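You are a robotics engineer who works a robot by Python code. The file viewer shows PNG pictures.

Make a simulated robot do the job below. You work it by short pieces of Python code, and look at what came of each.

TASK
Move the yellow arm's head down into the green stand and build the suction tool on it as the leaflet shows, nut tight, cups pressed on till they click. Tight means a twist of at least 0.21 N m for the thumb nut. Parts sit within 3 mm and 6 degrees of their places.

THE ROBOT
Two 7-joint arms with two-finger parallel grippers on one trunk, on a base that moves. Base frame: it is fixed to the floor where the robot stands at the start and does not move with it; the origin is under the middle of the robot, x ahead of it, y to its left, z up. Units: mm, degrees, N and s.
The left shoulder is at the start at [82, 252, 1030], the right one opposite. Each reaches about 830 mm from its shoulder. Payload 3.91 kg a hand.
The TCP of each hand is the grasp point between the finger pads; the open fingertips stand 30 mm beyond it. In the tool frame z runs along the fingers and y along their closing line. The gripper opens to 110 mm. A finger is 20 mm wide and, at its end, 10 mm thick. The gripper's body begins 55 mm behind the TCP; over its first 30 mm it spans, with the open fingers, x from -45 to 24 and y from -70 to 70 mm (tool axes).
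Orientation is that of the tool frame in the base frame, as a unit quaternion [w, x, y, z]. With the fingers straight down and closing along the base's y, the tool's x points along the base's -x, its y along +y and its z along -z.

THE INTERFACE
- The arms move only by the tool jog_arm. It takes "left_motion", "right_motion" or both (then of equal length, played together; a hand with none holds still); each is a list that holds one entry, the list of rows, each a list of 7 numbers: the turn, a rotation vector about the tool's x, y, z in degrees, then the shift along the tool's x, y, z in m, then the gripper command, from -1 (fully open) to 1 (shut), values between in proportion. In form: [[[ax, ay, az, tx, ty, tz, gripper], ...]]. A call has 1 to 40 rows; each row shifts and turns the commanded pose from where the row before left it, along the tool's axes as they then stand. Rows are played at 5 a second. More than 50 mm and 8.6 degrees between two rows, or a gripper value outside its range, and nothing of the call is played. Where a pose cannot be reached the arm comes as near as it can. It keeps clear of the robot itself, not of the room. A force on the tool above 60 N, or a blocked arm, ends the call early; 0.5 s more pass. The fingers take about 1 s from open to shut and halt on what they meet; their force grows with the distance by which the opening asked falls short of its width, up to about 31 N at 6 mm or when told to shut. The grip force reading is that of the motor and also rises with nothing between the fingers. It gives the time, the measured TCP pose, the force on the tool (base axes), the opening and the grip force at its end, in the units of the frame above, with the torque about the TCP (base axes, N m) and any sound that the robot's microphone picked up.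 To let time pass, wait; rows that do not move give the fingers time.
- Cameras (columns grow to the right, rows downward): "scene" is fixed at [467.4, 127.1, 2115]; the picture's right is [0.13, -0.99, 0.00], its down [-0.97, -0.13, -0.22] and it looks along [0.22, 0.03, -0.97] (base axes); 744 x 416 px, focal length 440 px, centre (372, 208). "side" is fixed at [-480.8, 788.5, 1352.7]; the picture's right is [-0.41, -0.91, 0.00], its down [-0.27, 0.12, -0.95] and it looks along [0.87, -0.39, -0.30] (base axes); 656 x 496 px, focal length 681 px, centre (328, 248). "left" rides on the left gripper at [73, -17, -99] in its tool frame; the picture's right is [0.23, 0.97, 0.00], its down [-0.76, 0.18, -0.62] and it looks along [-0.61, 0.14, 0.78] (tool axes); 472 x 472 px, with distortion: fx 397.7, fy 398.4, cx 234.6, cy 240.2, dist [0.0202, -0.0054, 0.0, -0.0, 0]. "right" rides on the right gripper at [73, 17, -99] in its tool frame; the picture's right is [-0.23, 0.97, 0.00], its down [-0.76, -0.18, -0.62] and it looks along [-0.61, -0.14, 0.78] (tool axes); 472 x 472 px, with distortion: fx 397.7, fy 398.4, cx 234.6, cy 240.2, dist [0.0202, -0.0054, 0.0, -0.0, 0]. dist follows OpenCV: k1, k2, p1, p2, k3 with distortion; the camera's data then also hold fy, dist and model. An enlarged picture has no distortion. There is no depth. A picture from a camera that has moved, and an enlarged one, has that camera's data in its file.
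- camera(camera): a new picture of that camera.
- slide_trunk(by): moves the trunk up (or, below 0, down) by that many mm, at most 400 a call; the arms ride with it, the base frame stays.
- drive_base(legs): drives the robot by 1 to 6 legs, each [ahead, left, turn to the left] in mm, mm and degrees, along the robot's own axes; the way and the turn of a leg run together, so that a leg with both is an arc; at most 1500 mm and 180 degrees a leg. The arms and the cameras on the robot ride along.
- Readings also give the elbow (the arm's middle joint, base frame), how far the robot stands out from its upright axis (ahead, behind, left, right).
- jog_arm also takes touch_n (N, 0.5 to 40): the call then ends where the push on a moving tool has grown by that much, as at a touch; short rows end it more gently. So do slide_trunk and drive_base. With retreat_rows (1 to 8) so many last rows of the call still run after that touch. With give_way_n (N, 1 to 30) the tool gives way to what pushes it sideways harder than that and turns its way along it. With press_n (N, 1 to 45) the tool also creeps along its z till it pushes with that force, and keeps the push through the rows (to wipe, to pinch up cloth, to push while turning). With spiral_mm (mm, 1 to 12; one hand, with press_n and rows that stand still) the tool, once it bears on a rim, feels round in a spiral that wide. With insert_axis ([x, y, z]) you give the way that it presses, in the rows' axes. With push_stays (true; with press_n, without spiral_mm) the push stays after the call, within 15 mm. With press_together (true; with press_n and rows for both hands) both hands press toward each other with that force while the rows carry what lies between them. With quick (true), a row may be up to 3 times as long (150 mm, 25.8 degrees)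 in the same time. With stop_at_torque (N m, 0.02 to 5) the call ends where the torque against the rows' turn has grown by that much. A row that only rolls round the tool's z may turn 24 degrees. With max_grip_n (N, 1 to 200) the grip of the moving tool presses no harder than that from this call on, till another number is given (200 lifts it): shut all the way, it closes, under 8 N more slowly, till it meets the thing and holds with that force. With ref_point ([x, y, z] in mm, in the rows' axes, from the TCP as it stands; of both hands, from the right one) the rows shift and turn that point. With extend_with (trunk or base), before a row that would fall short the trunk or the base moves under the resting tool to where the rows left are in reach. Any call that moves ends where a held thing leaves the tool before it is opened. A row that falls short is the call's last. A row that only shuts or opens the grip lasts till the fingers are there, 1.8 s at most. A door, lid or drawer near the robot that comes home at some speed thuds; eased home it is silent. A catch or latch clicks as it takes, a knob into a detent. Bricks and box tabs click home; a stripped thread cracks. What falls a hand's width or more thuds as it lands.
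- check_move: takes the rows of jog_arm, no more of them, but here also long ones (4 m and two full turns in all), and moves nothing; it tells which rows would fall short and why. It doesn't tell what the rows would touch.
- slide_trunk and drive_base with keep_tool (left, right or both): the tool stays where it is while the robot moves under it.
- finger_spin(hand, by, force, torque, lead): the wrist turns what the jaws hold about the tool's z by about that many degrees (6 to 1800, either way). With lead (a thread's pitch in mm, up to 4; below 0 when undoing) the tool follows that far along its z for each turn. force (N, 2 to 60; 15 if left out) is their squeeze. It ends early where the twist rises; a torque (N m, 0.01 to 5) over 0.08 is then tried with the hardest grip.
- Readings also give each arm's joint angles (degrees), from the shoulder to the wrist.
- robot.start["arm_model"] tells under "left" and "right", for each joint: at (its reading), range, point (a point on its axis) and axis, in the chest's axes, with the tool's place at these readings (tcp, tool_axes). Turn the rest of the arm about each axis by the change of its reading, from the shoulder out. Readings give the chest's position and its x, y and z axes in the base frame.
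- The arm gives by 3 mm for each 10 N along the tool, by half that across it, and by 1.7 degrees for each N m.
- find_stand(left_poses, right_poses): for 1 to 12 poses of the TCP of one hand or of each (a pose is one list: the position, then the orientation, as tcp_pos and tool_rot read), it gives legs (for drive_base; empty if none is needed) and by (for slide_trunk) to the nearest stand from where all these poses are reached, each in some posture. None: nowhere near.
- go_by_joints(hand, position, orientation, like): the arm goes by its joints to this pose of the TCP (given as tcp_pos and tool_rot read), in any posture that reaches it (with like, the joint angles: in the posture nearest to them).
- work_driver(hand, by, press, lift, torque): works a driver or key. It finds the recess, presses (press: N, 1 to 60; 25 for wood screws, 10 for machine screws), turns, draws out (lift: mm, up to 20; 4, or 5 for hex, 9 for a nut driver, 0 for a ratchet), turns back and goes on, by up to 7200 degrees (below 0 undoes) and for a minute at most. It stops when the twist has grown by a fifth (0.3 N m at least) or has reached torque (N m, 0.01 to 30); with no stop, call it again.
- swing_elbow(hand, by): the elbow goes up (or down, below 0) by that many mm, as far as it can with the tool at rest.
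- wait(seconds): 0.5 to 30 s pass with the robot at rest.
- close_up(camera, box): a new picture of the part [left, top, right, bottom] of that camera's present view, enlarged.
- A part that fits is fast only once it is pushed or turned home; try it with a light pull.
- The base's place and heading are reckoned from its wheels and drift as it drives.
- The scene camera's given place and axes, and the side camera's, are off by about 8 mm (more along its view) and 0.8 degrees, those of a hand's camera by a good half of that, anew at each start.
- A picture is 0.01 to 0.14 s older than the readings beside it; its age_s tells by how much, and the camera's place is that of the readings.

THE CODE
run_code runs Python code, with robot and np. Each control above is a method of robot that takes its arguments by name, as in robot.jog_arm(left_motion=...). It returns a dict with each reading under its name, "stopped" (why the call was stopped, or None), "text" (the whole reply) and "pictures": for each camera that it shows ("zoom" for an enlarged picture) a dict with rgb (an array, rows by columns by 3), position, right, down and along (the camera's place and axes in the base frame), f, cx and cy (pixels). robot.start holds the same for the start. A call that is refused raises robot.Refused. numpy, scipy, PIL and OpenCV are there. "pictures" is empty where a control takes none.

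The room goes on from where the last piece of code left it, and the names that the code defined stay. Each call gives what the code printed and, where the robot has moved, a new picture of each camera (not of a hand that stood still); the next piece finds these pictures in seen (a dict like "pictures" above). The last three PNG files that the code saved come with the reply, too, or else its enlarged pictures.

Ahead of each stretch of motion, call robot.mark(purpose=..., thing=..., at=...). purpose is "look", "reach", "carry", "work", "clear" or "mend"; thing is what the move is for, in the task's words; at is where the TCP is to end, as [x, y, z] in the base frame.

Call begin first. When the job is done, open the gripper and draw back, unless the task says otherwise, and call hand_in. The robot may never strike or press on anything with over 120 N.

Request:
begin()

```text
The code runs in /workdir/runs/start0.
clock: 0.0
left_tcp_pos: [396.9, 411.2, 1120.8]
left_tool_rot: [0.0, -0.001, 1.0, -0.001]
left_contact_force: [-0.1, 0.0, -0.2]
left_ft_torque: [0.0, -0.01, 0.0]
left_opening: 109.9
left_grip_force: 0.0
left_joint angles: [28.1, 121.4, 33.0, 101.8, 127.2, -104.9, 28.0]
left_elbow: [126.6, 525.8, 1210.9]
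right_tcp_pos: [426.4, 65.2, 1165.0]
right_tool_rot: [0.001, 0.0, 1.0, 0.0]
right_contact_force: [-0.4, -0.1, 0.2]
right_ft_torque: [0.0, 0.03, 0.0]
right_opening: 109.9
right_grip_force: 0.0
right_joint angles: [156.2, -4.2, -71.8, 65.7, -64.6, 115.2, -99.1]
right_elbow: [357.0, -200.2, 1213.1]
trunk travel left (down, up): [-290.0, 224.0]
robot x, y, heading: [1.9, -1.4, 0.1]
stands out: [474.0, 317.0, 606.0, 311.0]
chest position: [66.7, -0.1, 1040.8]
chest axes: [[0.8279, 0.0, -0.5609], [0.0, 1.0, 0.0], [0.5609, 0.0, 0.8279]]
at 0 s; pictures: scene, right, left, side
```

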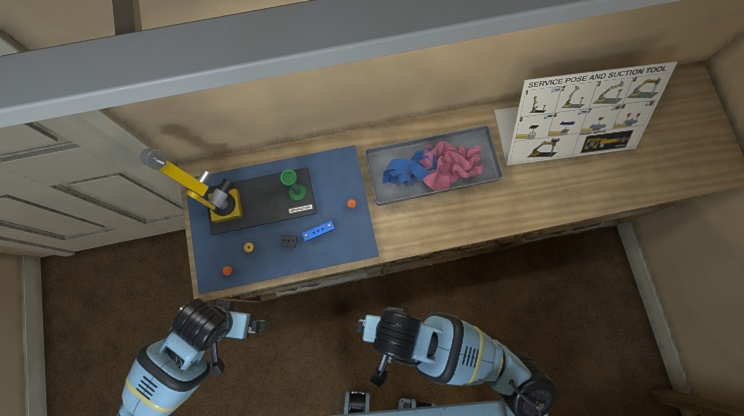

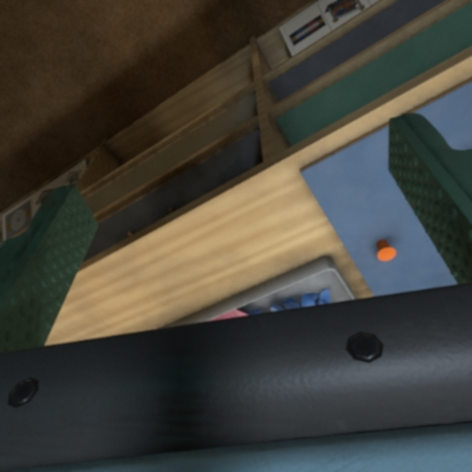

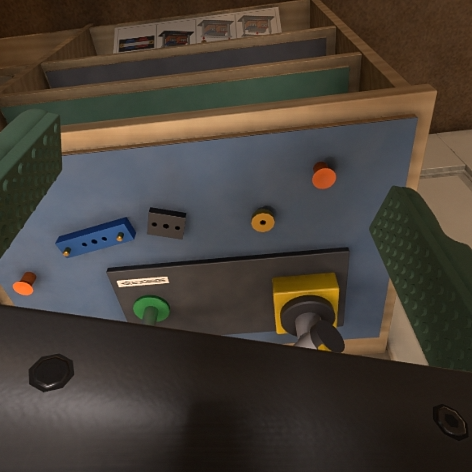

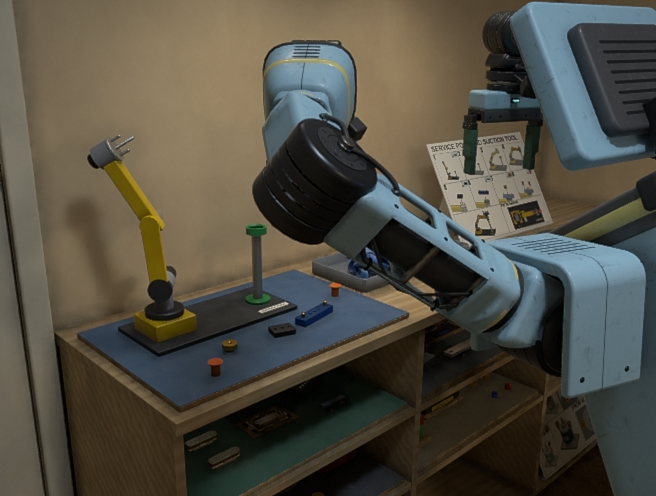

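```python
from PIL import Image
import json
def save(p,name,scale=1):
    im=Image.fromarray(np.asarray(p['rgb']).astype(np.uint8))
    if scale!=1: im=im.resize((int(im.width*scale),int(im.height*scale)),Image.LANCZOS)
    im.save(name)
r=robot.close_up(camera='scene',box=[495,55,685,175])
print(r['text']); z=r['pictures']['zoom']; print({k:v for k,v in z.items() if k!='rgb'}, z['rgb'].shape)
save(z,'leaf.png',2)
print(robot.start.keys())
print(robot.start['arm_model'])
```

```text
3.47 times; it has an f, cx and cy of its own
{'position': array([ 467.4,  127.1, 2115. ]), 'right': array([ 0.1341, -0.991 ,  0.    ]), 'down': array([-0.9656, -0.1307, -0.2246]), 'along': array([ 0.2226,  0.0301, -0.9744]), 'f': 1523.4, 'cx': -383.7, 'cy': 530.4, 'age_s': 0.034} (416, 744, 3)
dict_keys(['stopped', 'text', 'clock', 'left_tcp_pos', 'left_tool_rot', 'left_contact_force', 'left_ft_torque', 'left_opening', 'left_grip_force', 'left_joint angles', 'left_elbow', 'right_tcp_pos', 'right_tool_rot', 'right_contact_force', 'right_ft_torque', 'right_opening', 'right_grip_force', 'right_joint angles', 'right_elbow', 'trunk travel left (down, up)', 'robot x, y, heading', 'stands out', 'chest position', 'chest axes', 'pictures', 'arm_model'])
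{'left': {'at': [28.06, 121.4, 32.97, 101.78, 127.19, -104.95, 27.96], 'range': [[-66.0, 170.0], [-23.0, 147.0], [-147.0, 147.0], [2.0, 144.0], [-164.0, 164.0], [-115.0, 115.0], [-172.0, 172.0]], 'point': [[20.0, 182.0, 0.0], [20.0, 252.0, 0.0], [-4.5, 337.2, 45.9], [-45.9, 527.5, 177.2], [5.2, 506.5, 263.8], [122.4, 412.1, 408.7], [153.3, 412.0, 363.2]], 'axis': [[0.0, -1.0, 0.0], [0.8825, 0.0, 0.4704], [0.2451, -0.8535, -0.4598], [0.817, 0.4372, -0.376], [-0.561, 0.4518, -0.6937], [-0.3876, -0.8838, -0.2621], [-0.562, 0.0012, 0.8271]], 'slides': [False, False, False, False, False, False, False], 'tcp': [229.2, 411.9, 251.5], 'tool_axes': [[-0.8271, -0.001, -0.562], [-0.0002, 1.0, -0.0016], [0.562, -0.0012, -0.8271]]}, 'right': {'at': [156.18, -4.25, -71.79, 65.67, -64.64, 115.16, -99.13], 'range': [[-66.0, 170.0], [-23.0, 147.0], [-147.0, 147.0], [2.0, 144.0], [-164.0, 164.0], [-115.0, 115.0], [-172.0, 172.0]], 'point': [[20.0, -182.0, 0.0], [20.0, -252.0, 0.0], [60.2, -244.6, 91.1], [144.6, -198.9, 305.5], [147.7, -120.8, 372.1], [122.5, 65.9, 462.4], [153.4, 65.9, 416.9]], 'axis': [[0.0, -1.0, 0.0], [0.9148, 0.0, -0.4039], [0.4028, 0.074, 0.9123], [-0.8596, -0.3116, 0.4048], [-0.1204, 0.8937, 0.4323], [-0.8168, 0.1583, -0.5547], [0.5618, 0.0001, -0.8273]], 'slides': [False, False, False, False, False, False, False], 'tcp': [229.3, 65.9, 305.3], 'tool_axes': [[-0.8273, -0.0003, -0.5618], [-0.0003, 1.0, -0.0001], [0.5618, 0.0001, -0.8273]]}}
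at 0 s; pictures: leaf.png
```

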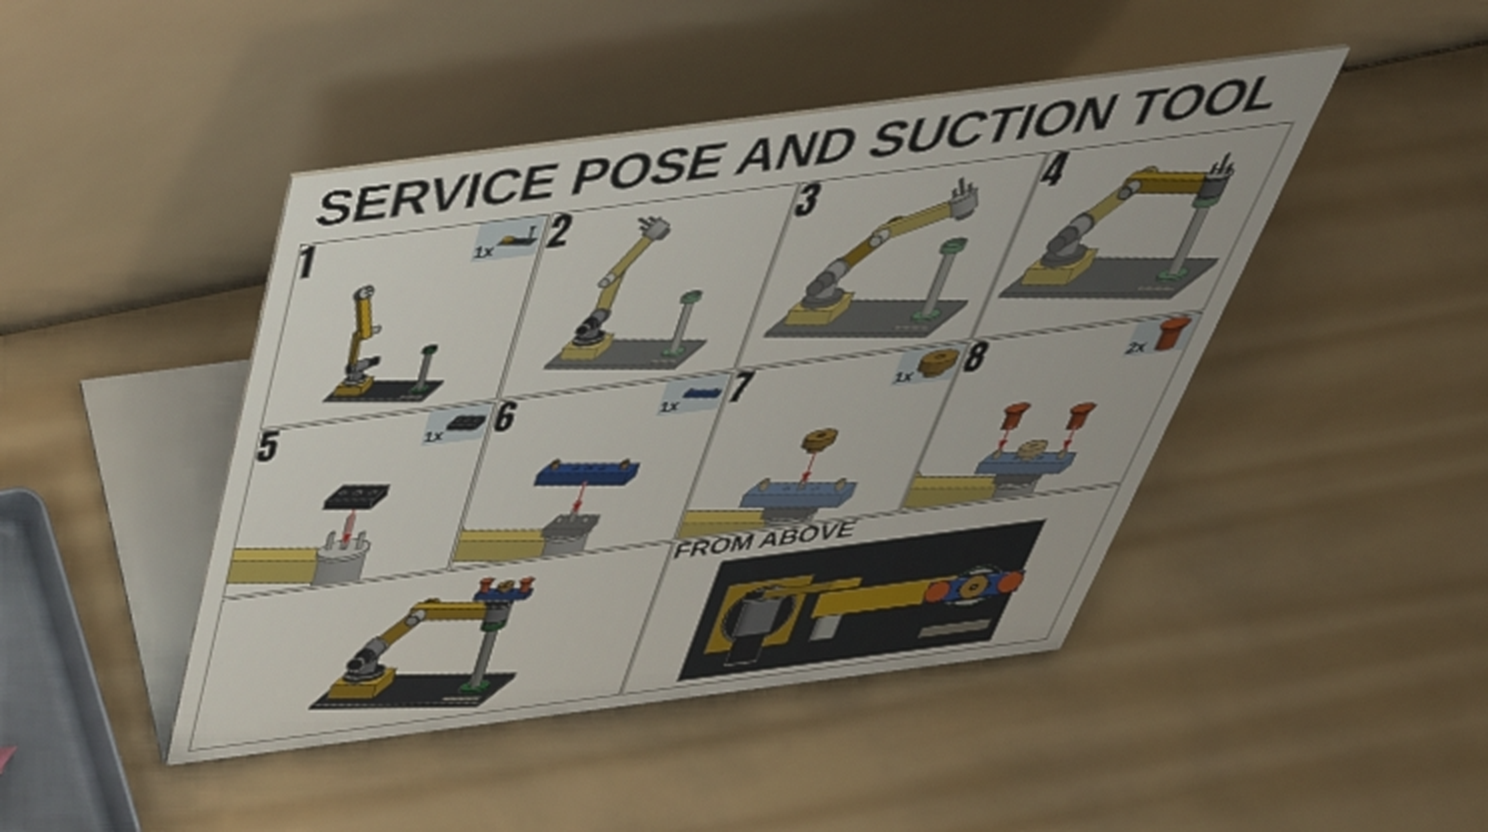

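```python
def cu(cam,box,name=None,scale=2):
    r=robot.close_up(camera=cam,box=box); z=r['pictures']['zoom']
    if name: save(z,name,scale)
    return z
cu('scene',[510,82,600,132],'l1.png')
cu('scene',[580,68,670,118],'l2.png')
cu('scene',[560,105,660,161],'l3.png')
```

```text
at 0 s; pictures: l1.png, l2.png, l3.png
```

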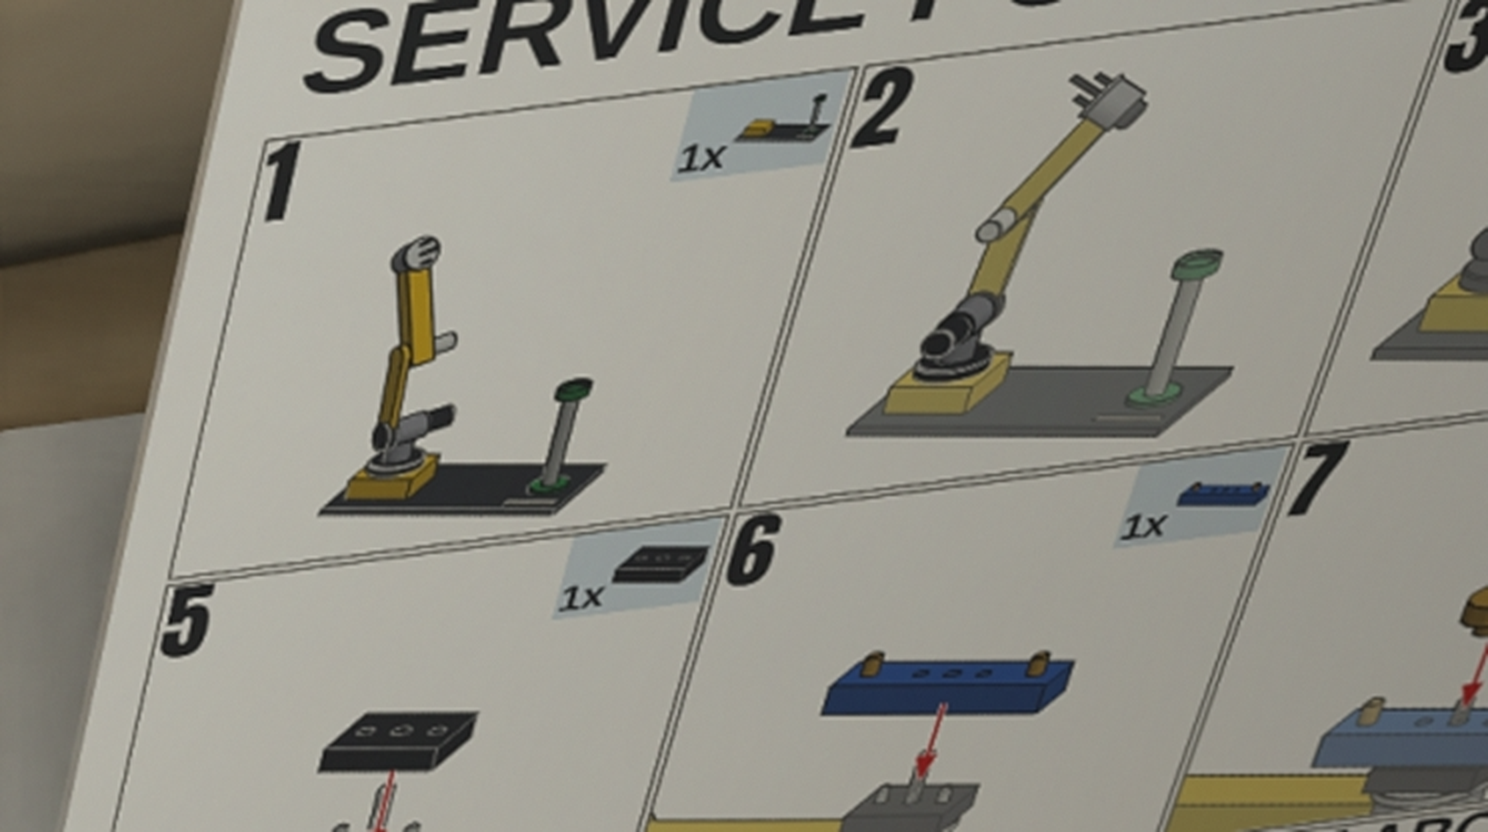

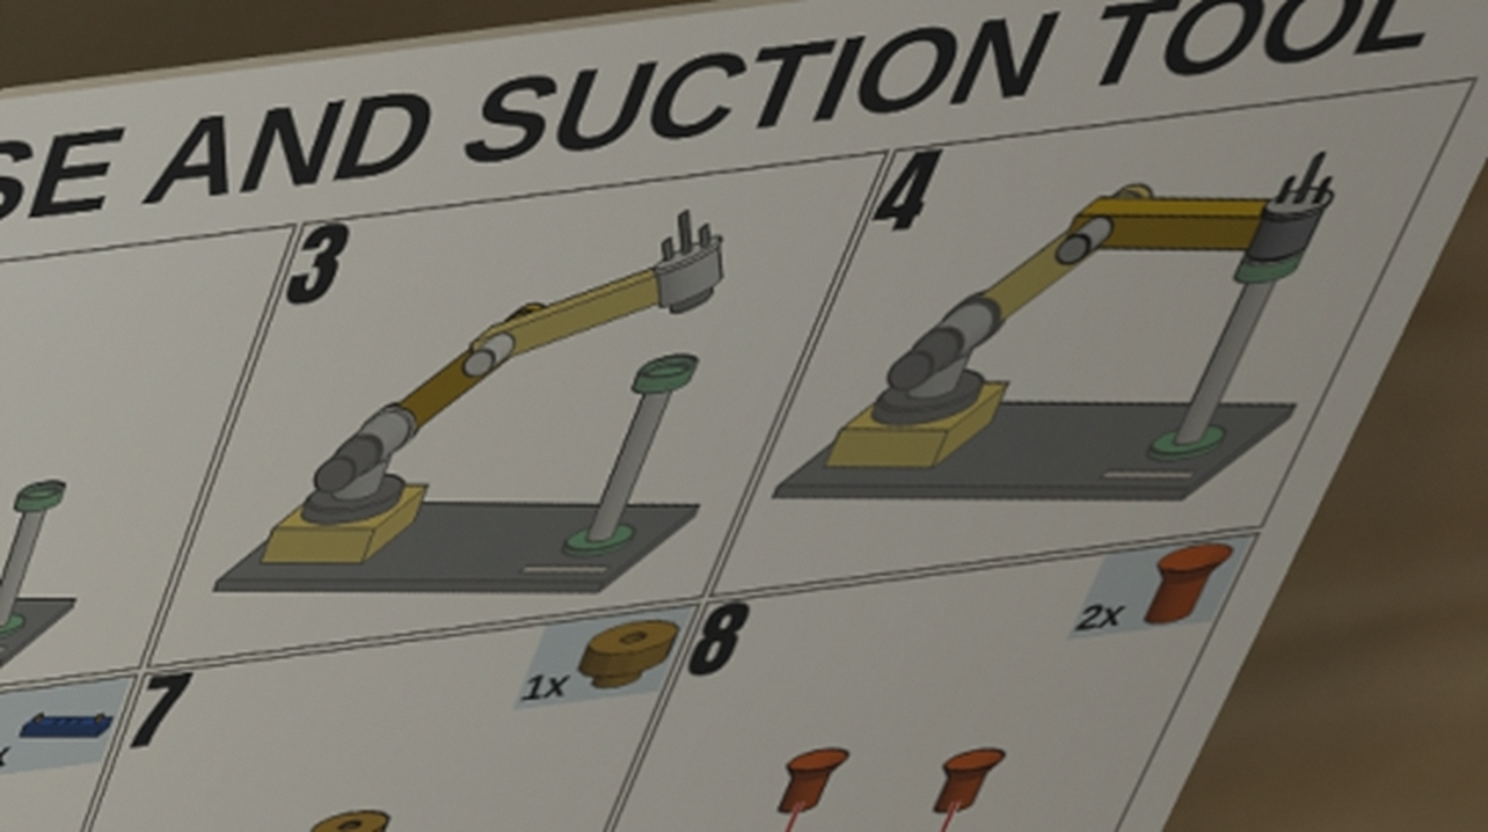

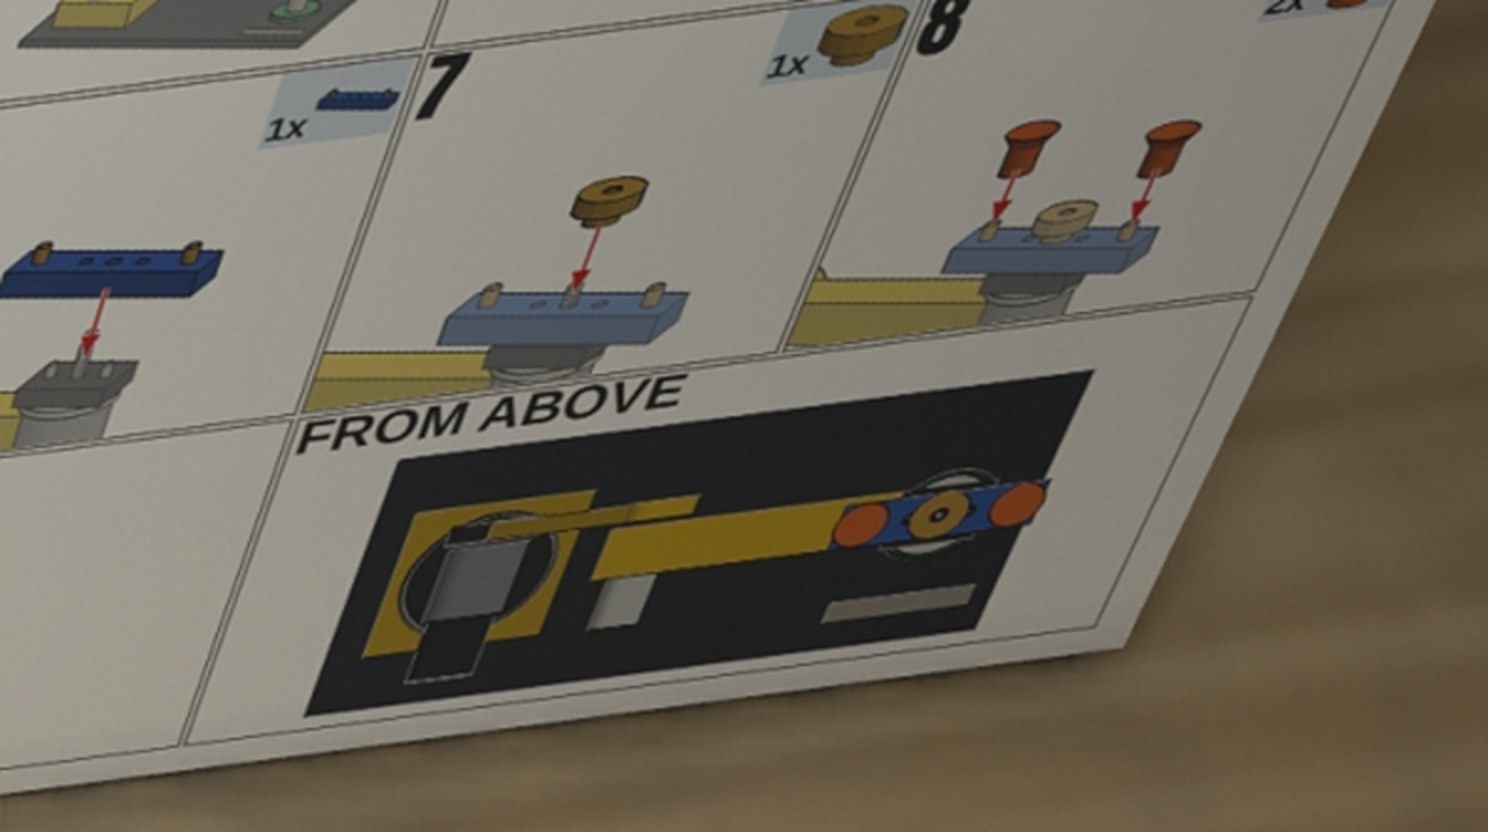

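```python
zs1=cu('scene',[125,135,275,235],'s1.png')
zs2=cu('scene',[205,160,375,285],'s2.png')
zd1=cu('side',[60,120,300,370],'s3.png')
```

```text
at 0 s; pictures: s1.png, s2.png, s3.png
```

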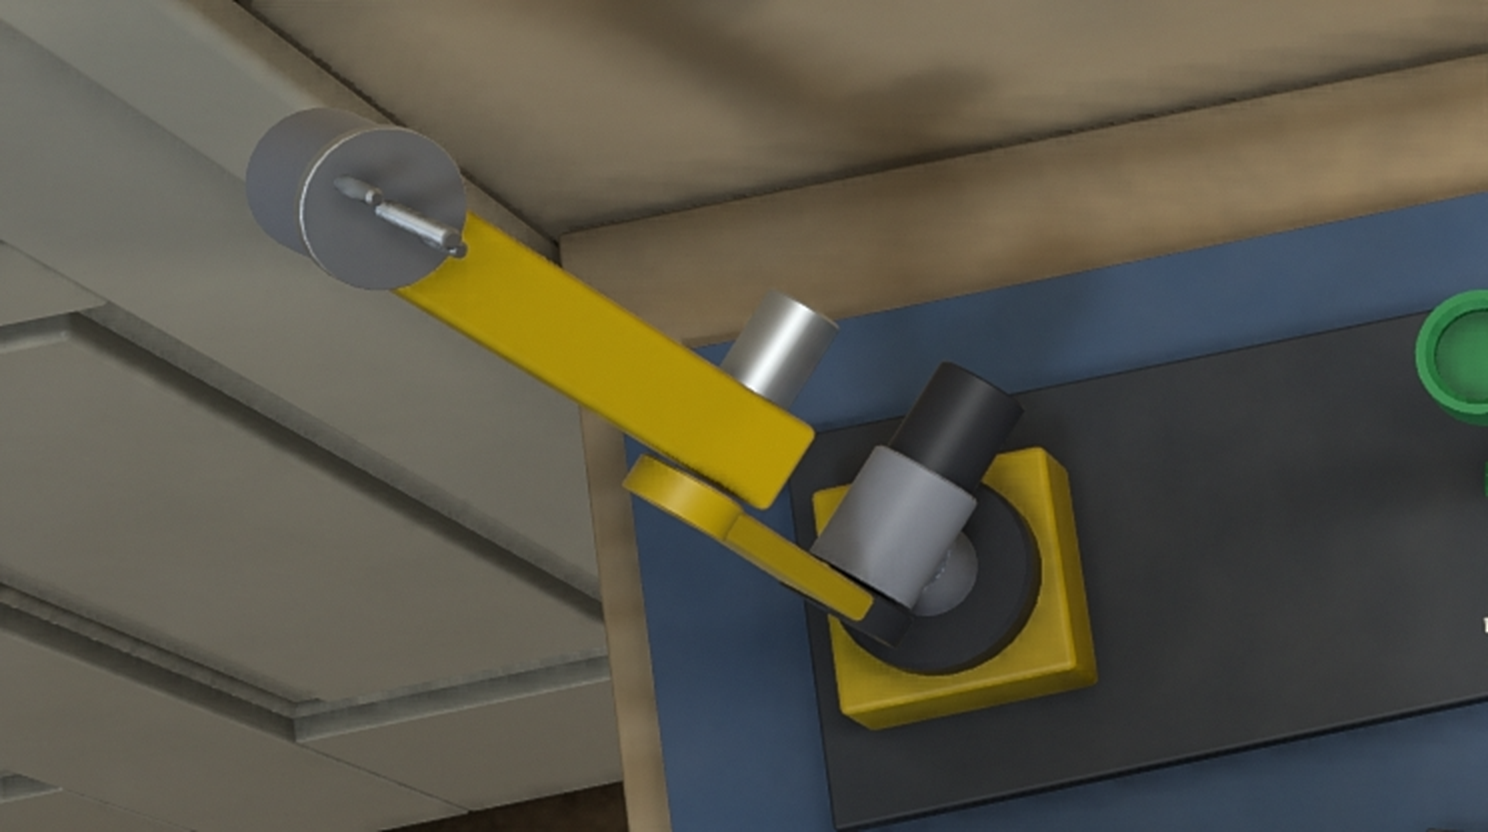

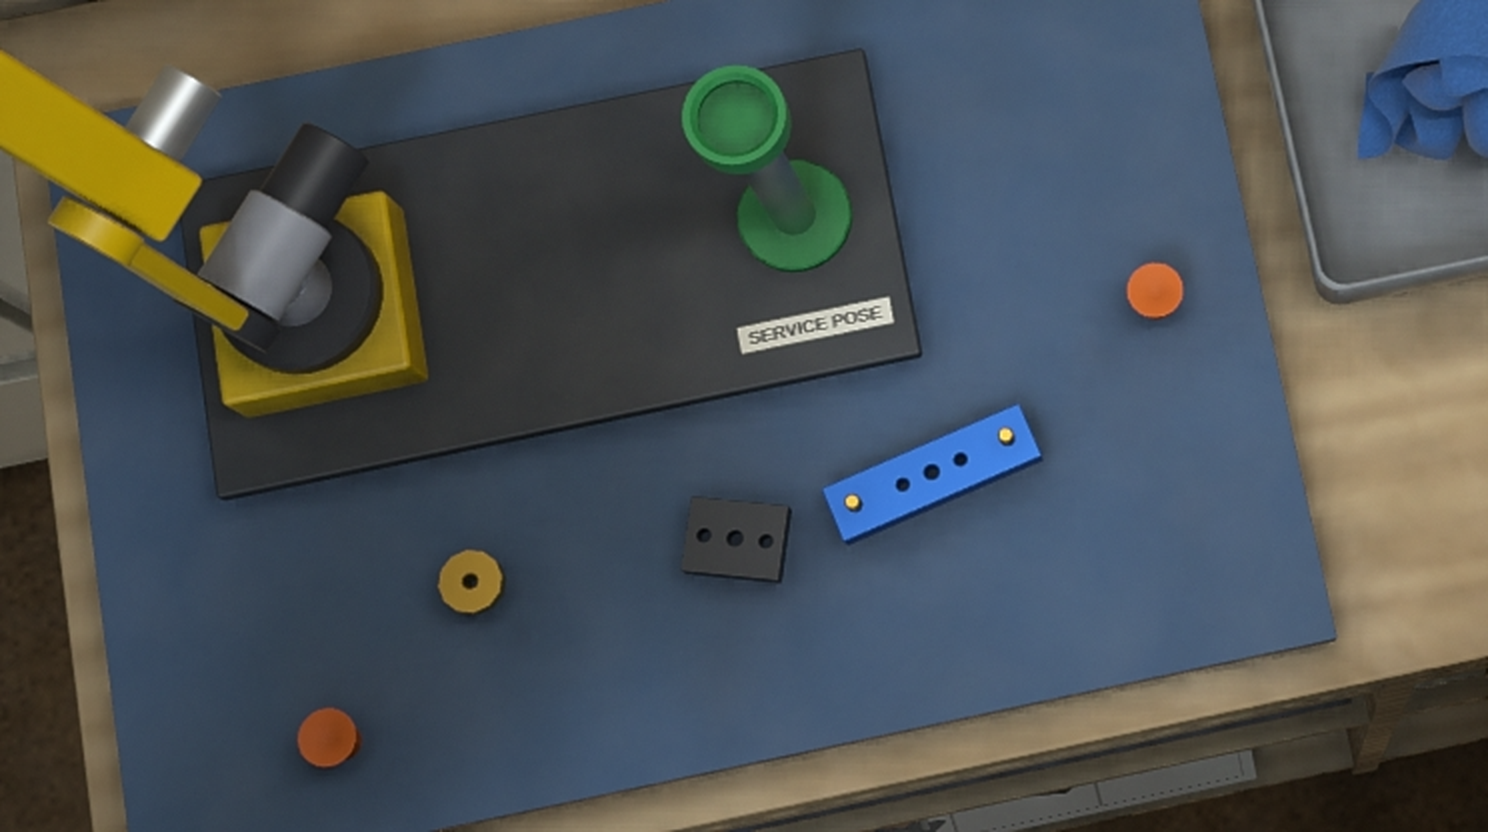

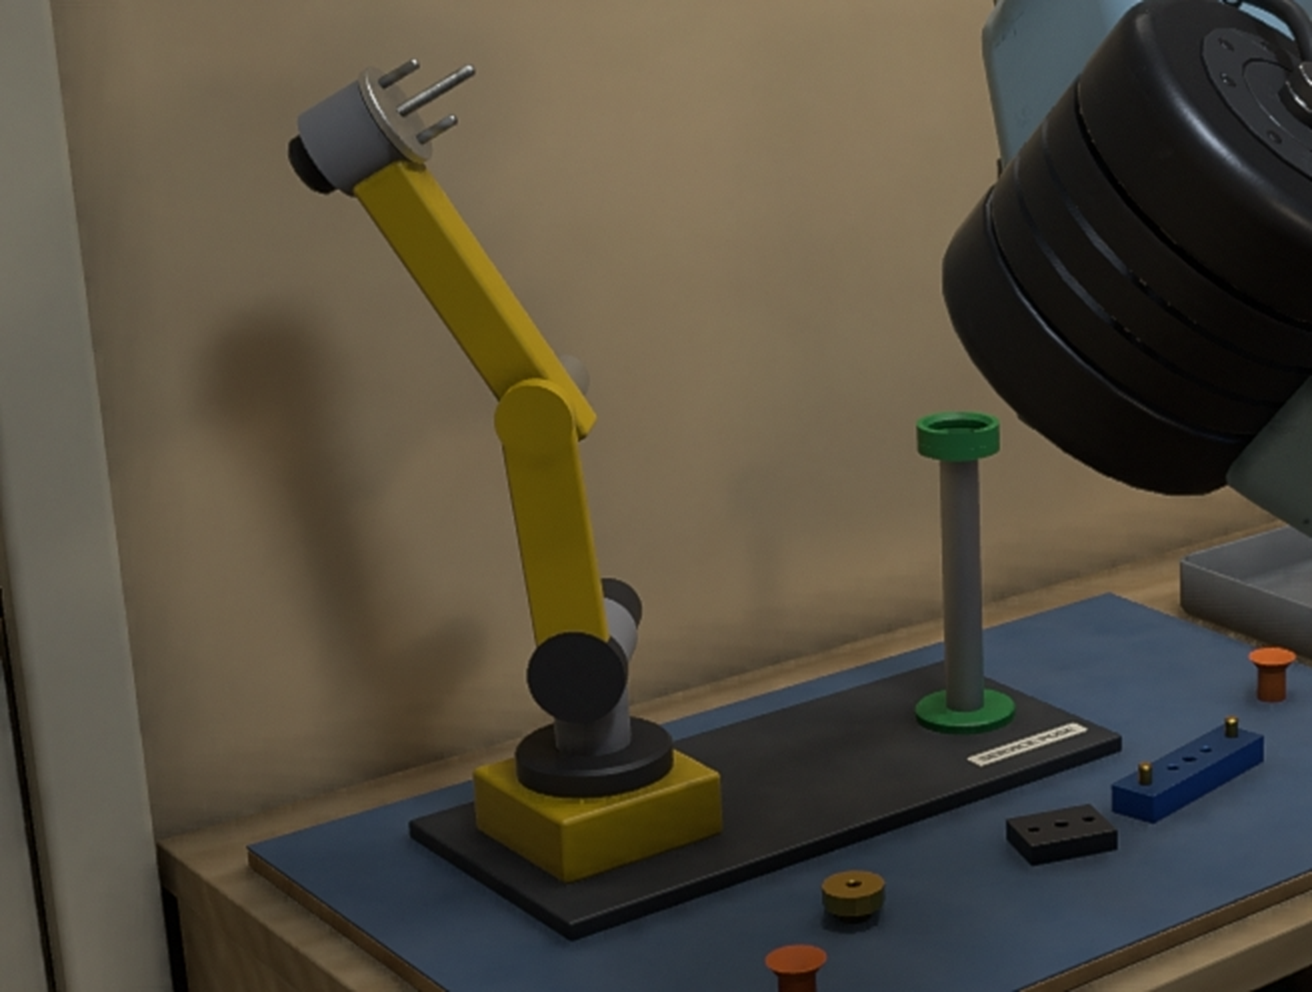

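```python
zl1=cu('left',[0,100,240,340],'a1.png',2.5)
zl2=cu('left',[200,130,440,370],'a2.png',2.5)
zd2=cu('side',[180,260,380,400],'a3.png')
for z in (zs1,zs2,zd1,zl1,zl2,zd2): print({k:v for k,v in z.items() if k!='rgb'}, z['rgb'].shape)
```

```text
{'position': array([ 467.4,  127.1, 2115. ]), 'right': array([ 0.1341, -0.991 ,  0.    ]), 'down': array([-0.9656, -0.1307, -0.2246]), 'along': array([ 0.2226,  0.0301, -0.9744]), 'f': 1828.1, 'cx': 1087.5, 'cy': 303.7, 'age_s': 0.034} (416, 744, 3)
{'position': array([ 467.4,  127.1, 2115. ]), 'right': array([ 0.1341, -0.991 ,  0.    ]), 'down': array([-0.9656, -0.1307, -0.2246]), 'along': array([ 0.2226,  0.0301, -0.9744]), 'f': 1462.5, 'cx': 644.9, 'cy': 159.7, 'age_s': 0.034} (416, 744, 3)
{'position': array([-480.8,  788.5, 1352.7]), 'right': array([-0.4101, -0.912 ,  0.    ]), 'down': array([-0.2718,  0.1222, -0.9546]), 'along': array([ 0.8706, -0.3915, -0.298 ]), 'f': 1351.8, 'cx': 621.6, 'cy': 254.0, 'age_s': 0.045} (496, 656, 3)
{'position': array([ 324.1,  395.2, 1220.7]), 'right': array([-2.268e-01,  9.739e-01, -9.000e-04]), 'down': array([0.7615, 0.1779, 0.6233]), 'along': array([ 0.6072,  0.1407, -0.7819]), 'f': 785.0, 'cx': 460.6, 'cy': 275.4, 'age_s': 0.016} (472, 472, 3)
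{'position': array([ 324.1,  395.2, 1220.7]), 'right': array([-2.268e-01,  9.739e-01, -9.000e-04]), 'down': array([0.7615, 0.1779, 0.6233]), 'along': array([ 0.6072,  0.1407, -0.7819]), 'f': 785.0, 'cx': 68.4, 'cy': 216.7, 'age_s': 0.016} (472, 472, 3)
{'position': array([-480.8,  788.5, 1352.7]), 'right': array([-0.4101, -0.912 ,  0.    ]), 'down': array([-0.2718,  0.1222, -0.9546]), 'along': array([ 0.8706, -0.3915, -0.298 ]), 'f': 2234.9, 'cx': 485.4, 'cy': -21.0, 'age_s': 0.045} (496, 656, 3)
at 0 s; pictures: a1.png, a2.png, a3.png
```

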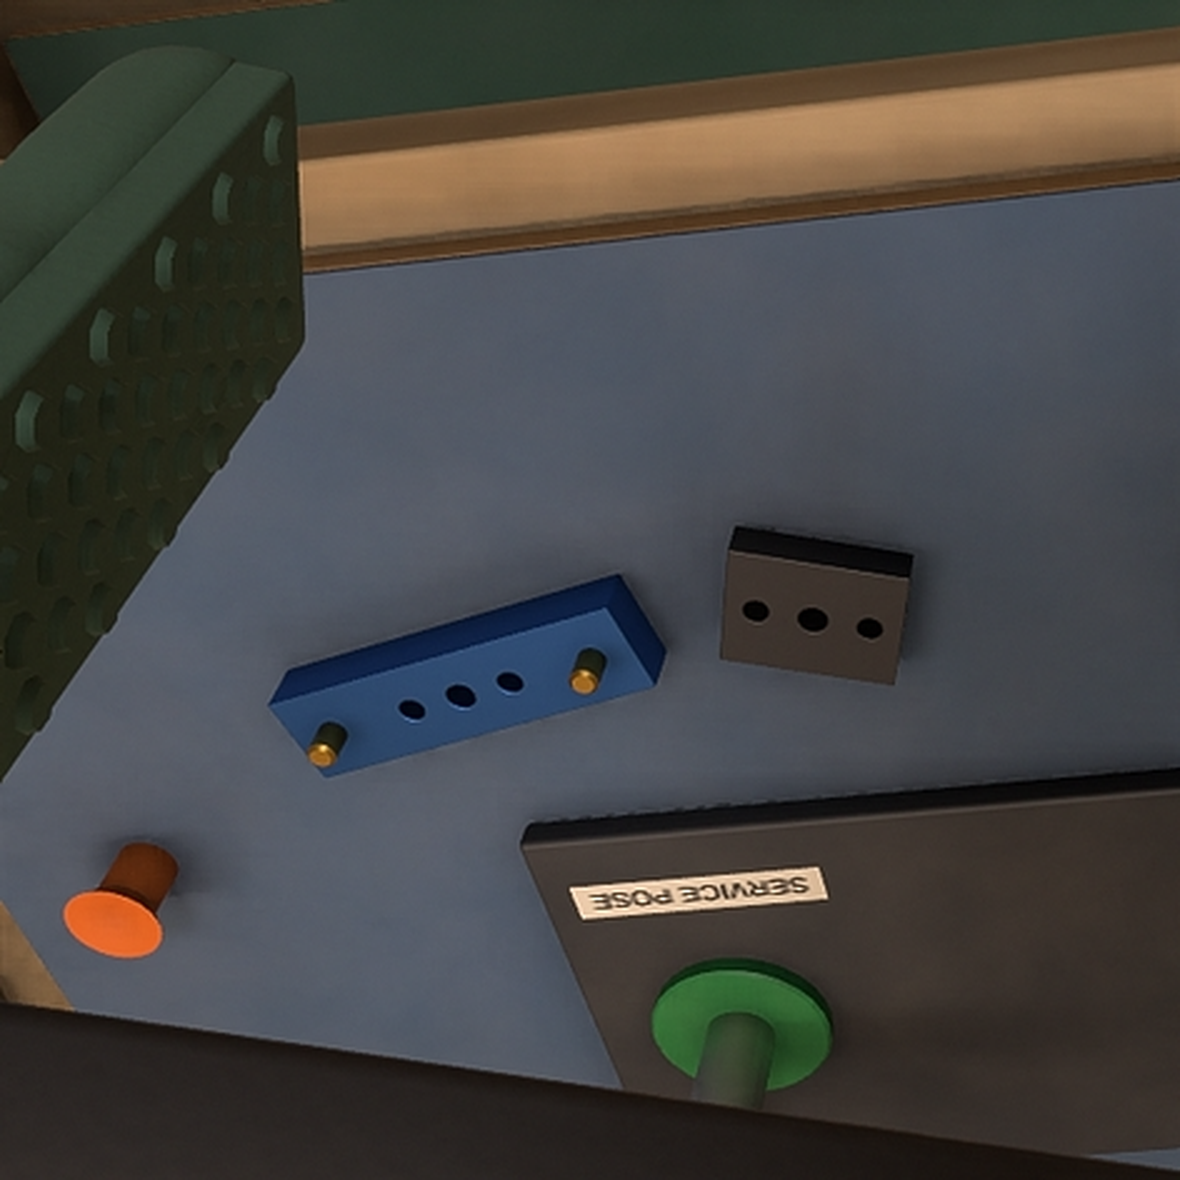

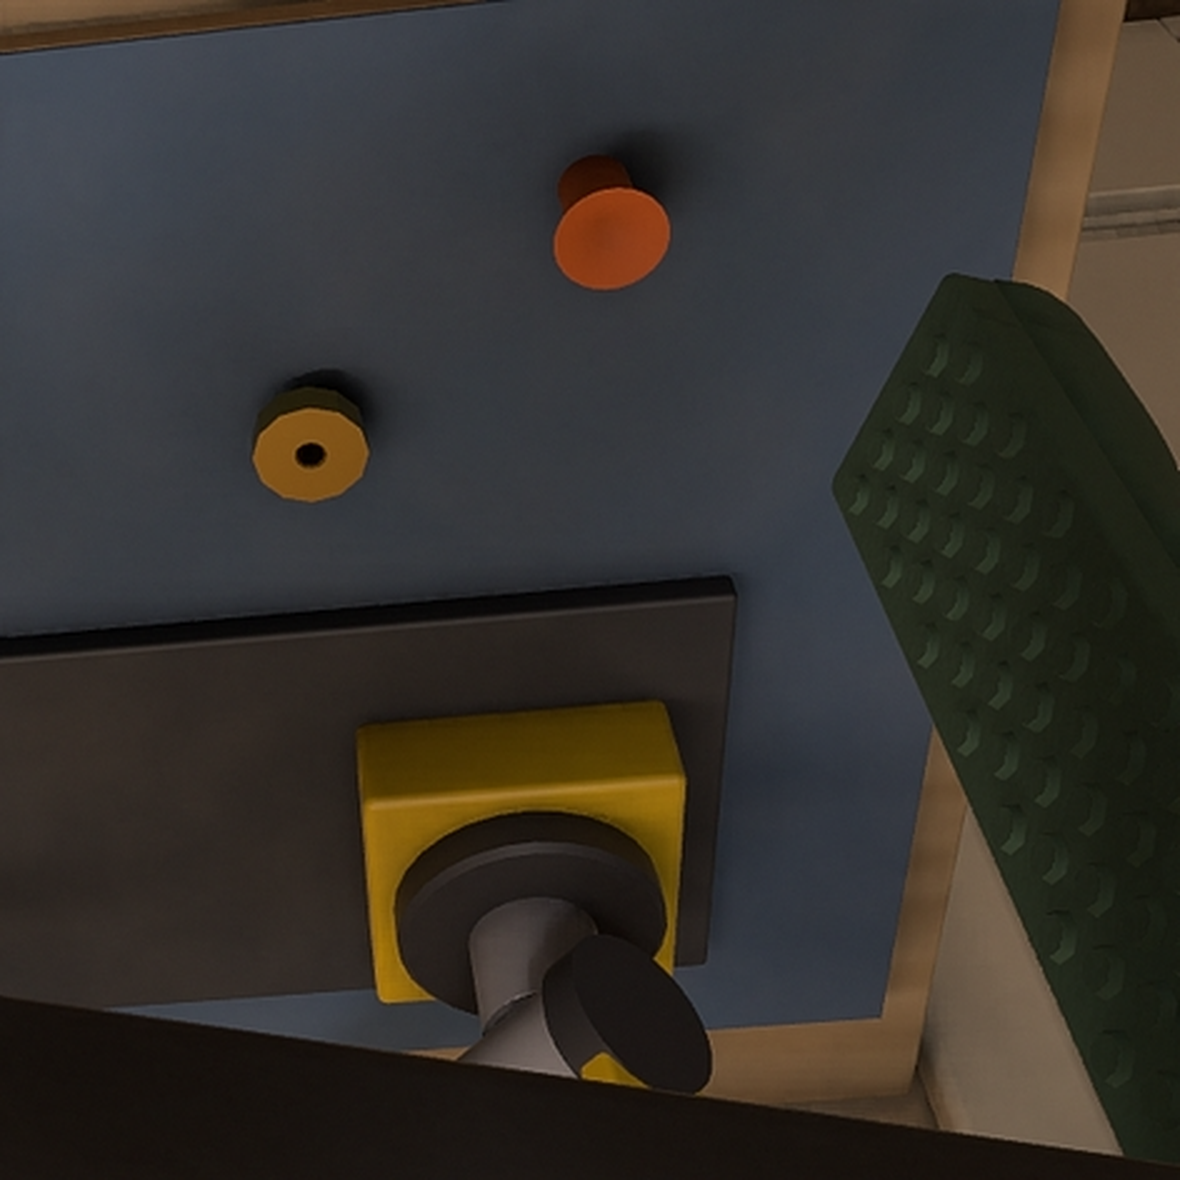

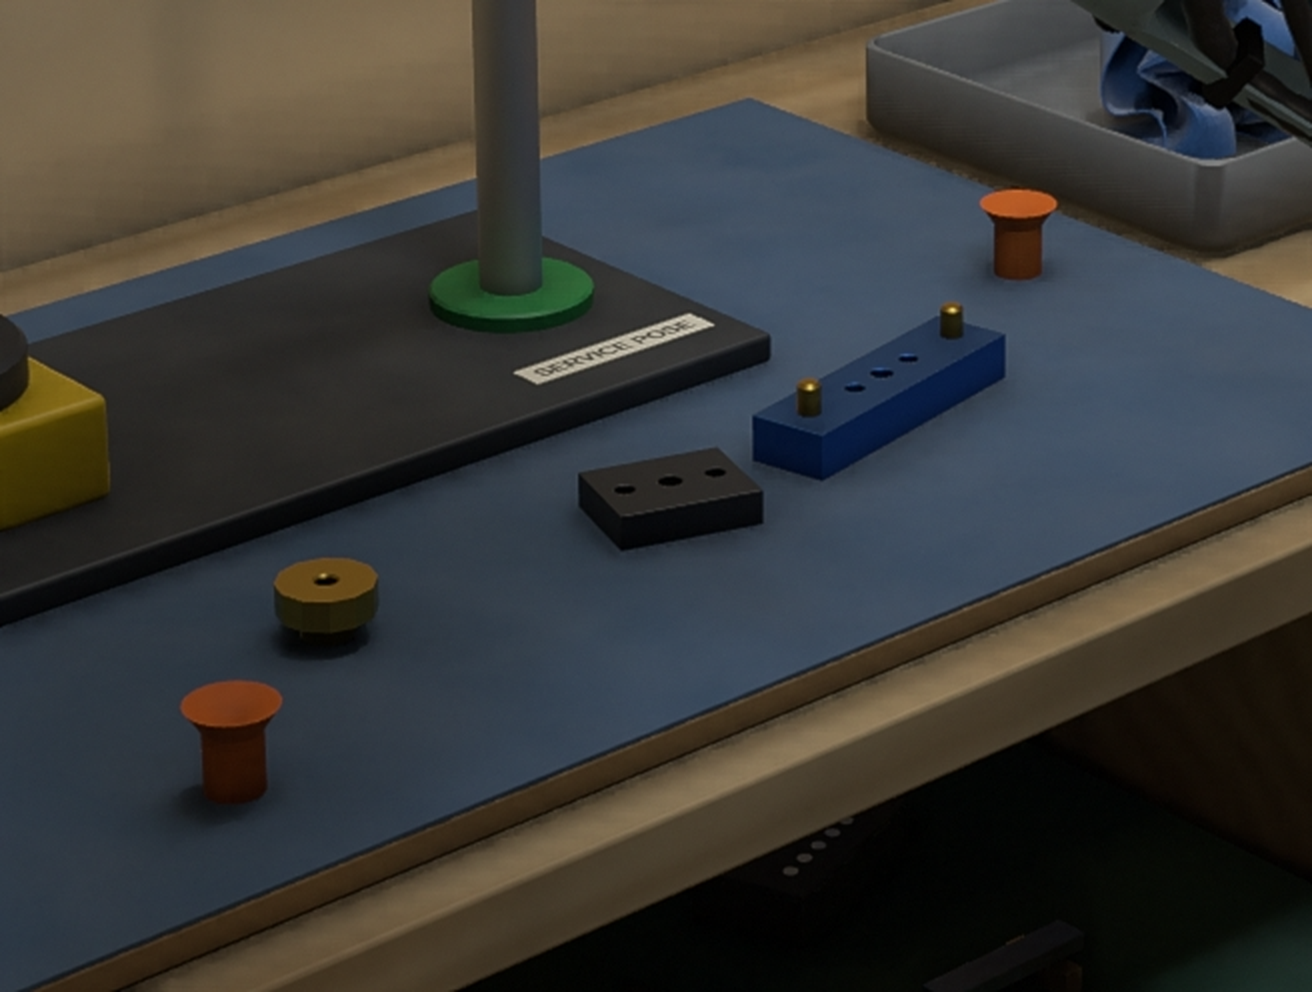

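```python
zd3=cu('side',[70,125,180,240],'b1.png')
zd4=cu('side',[110,240,220,360],'b2.png')
zr1=cu('right',[260,110,472,322],'b3.png',2.5)
```

```text
at 0 s; pictures: b1.png, b2.png, b3.png
```

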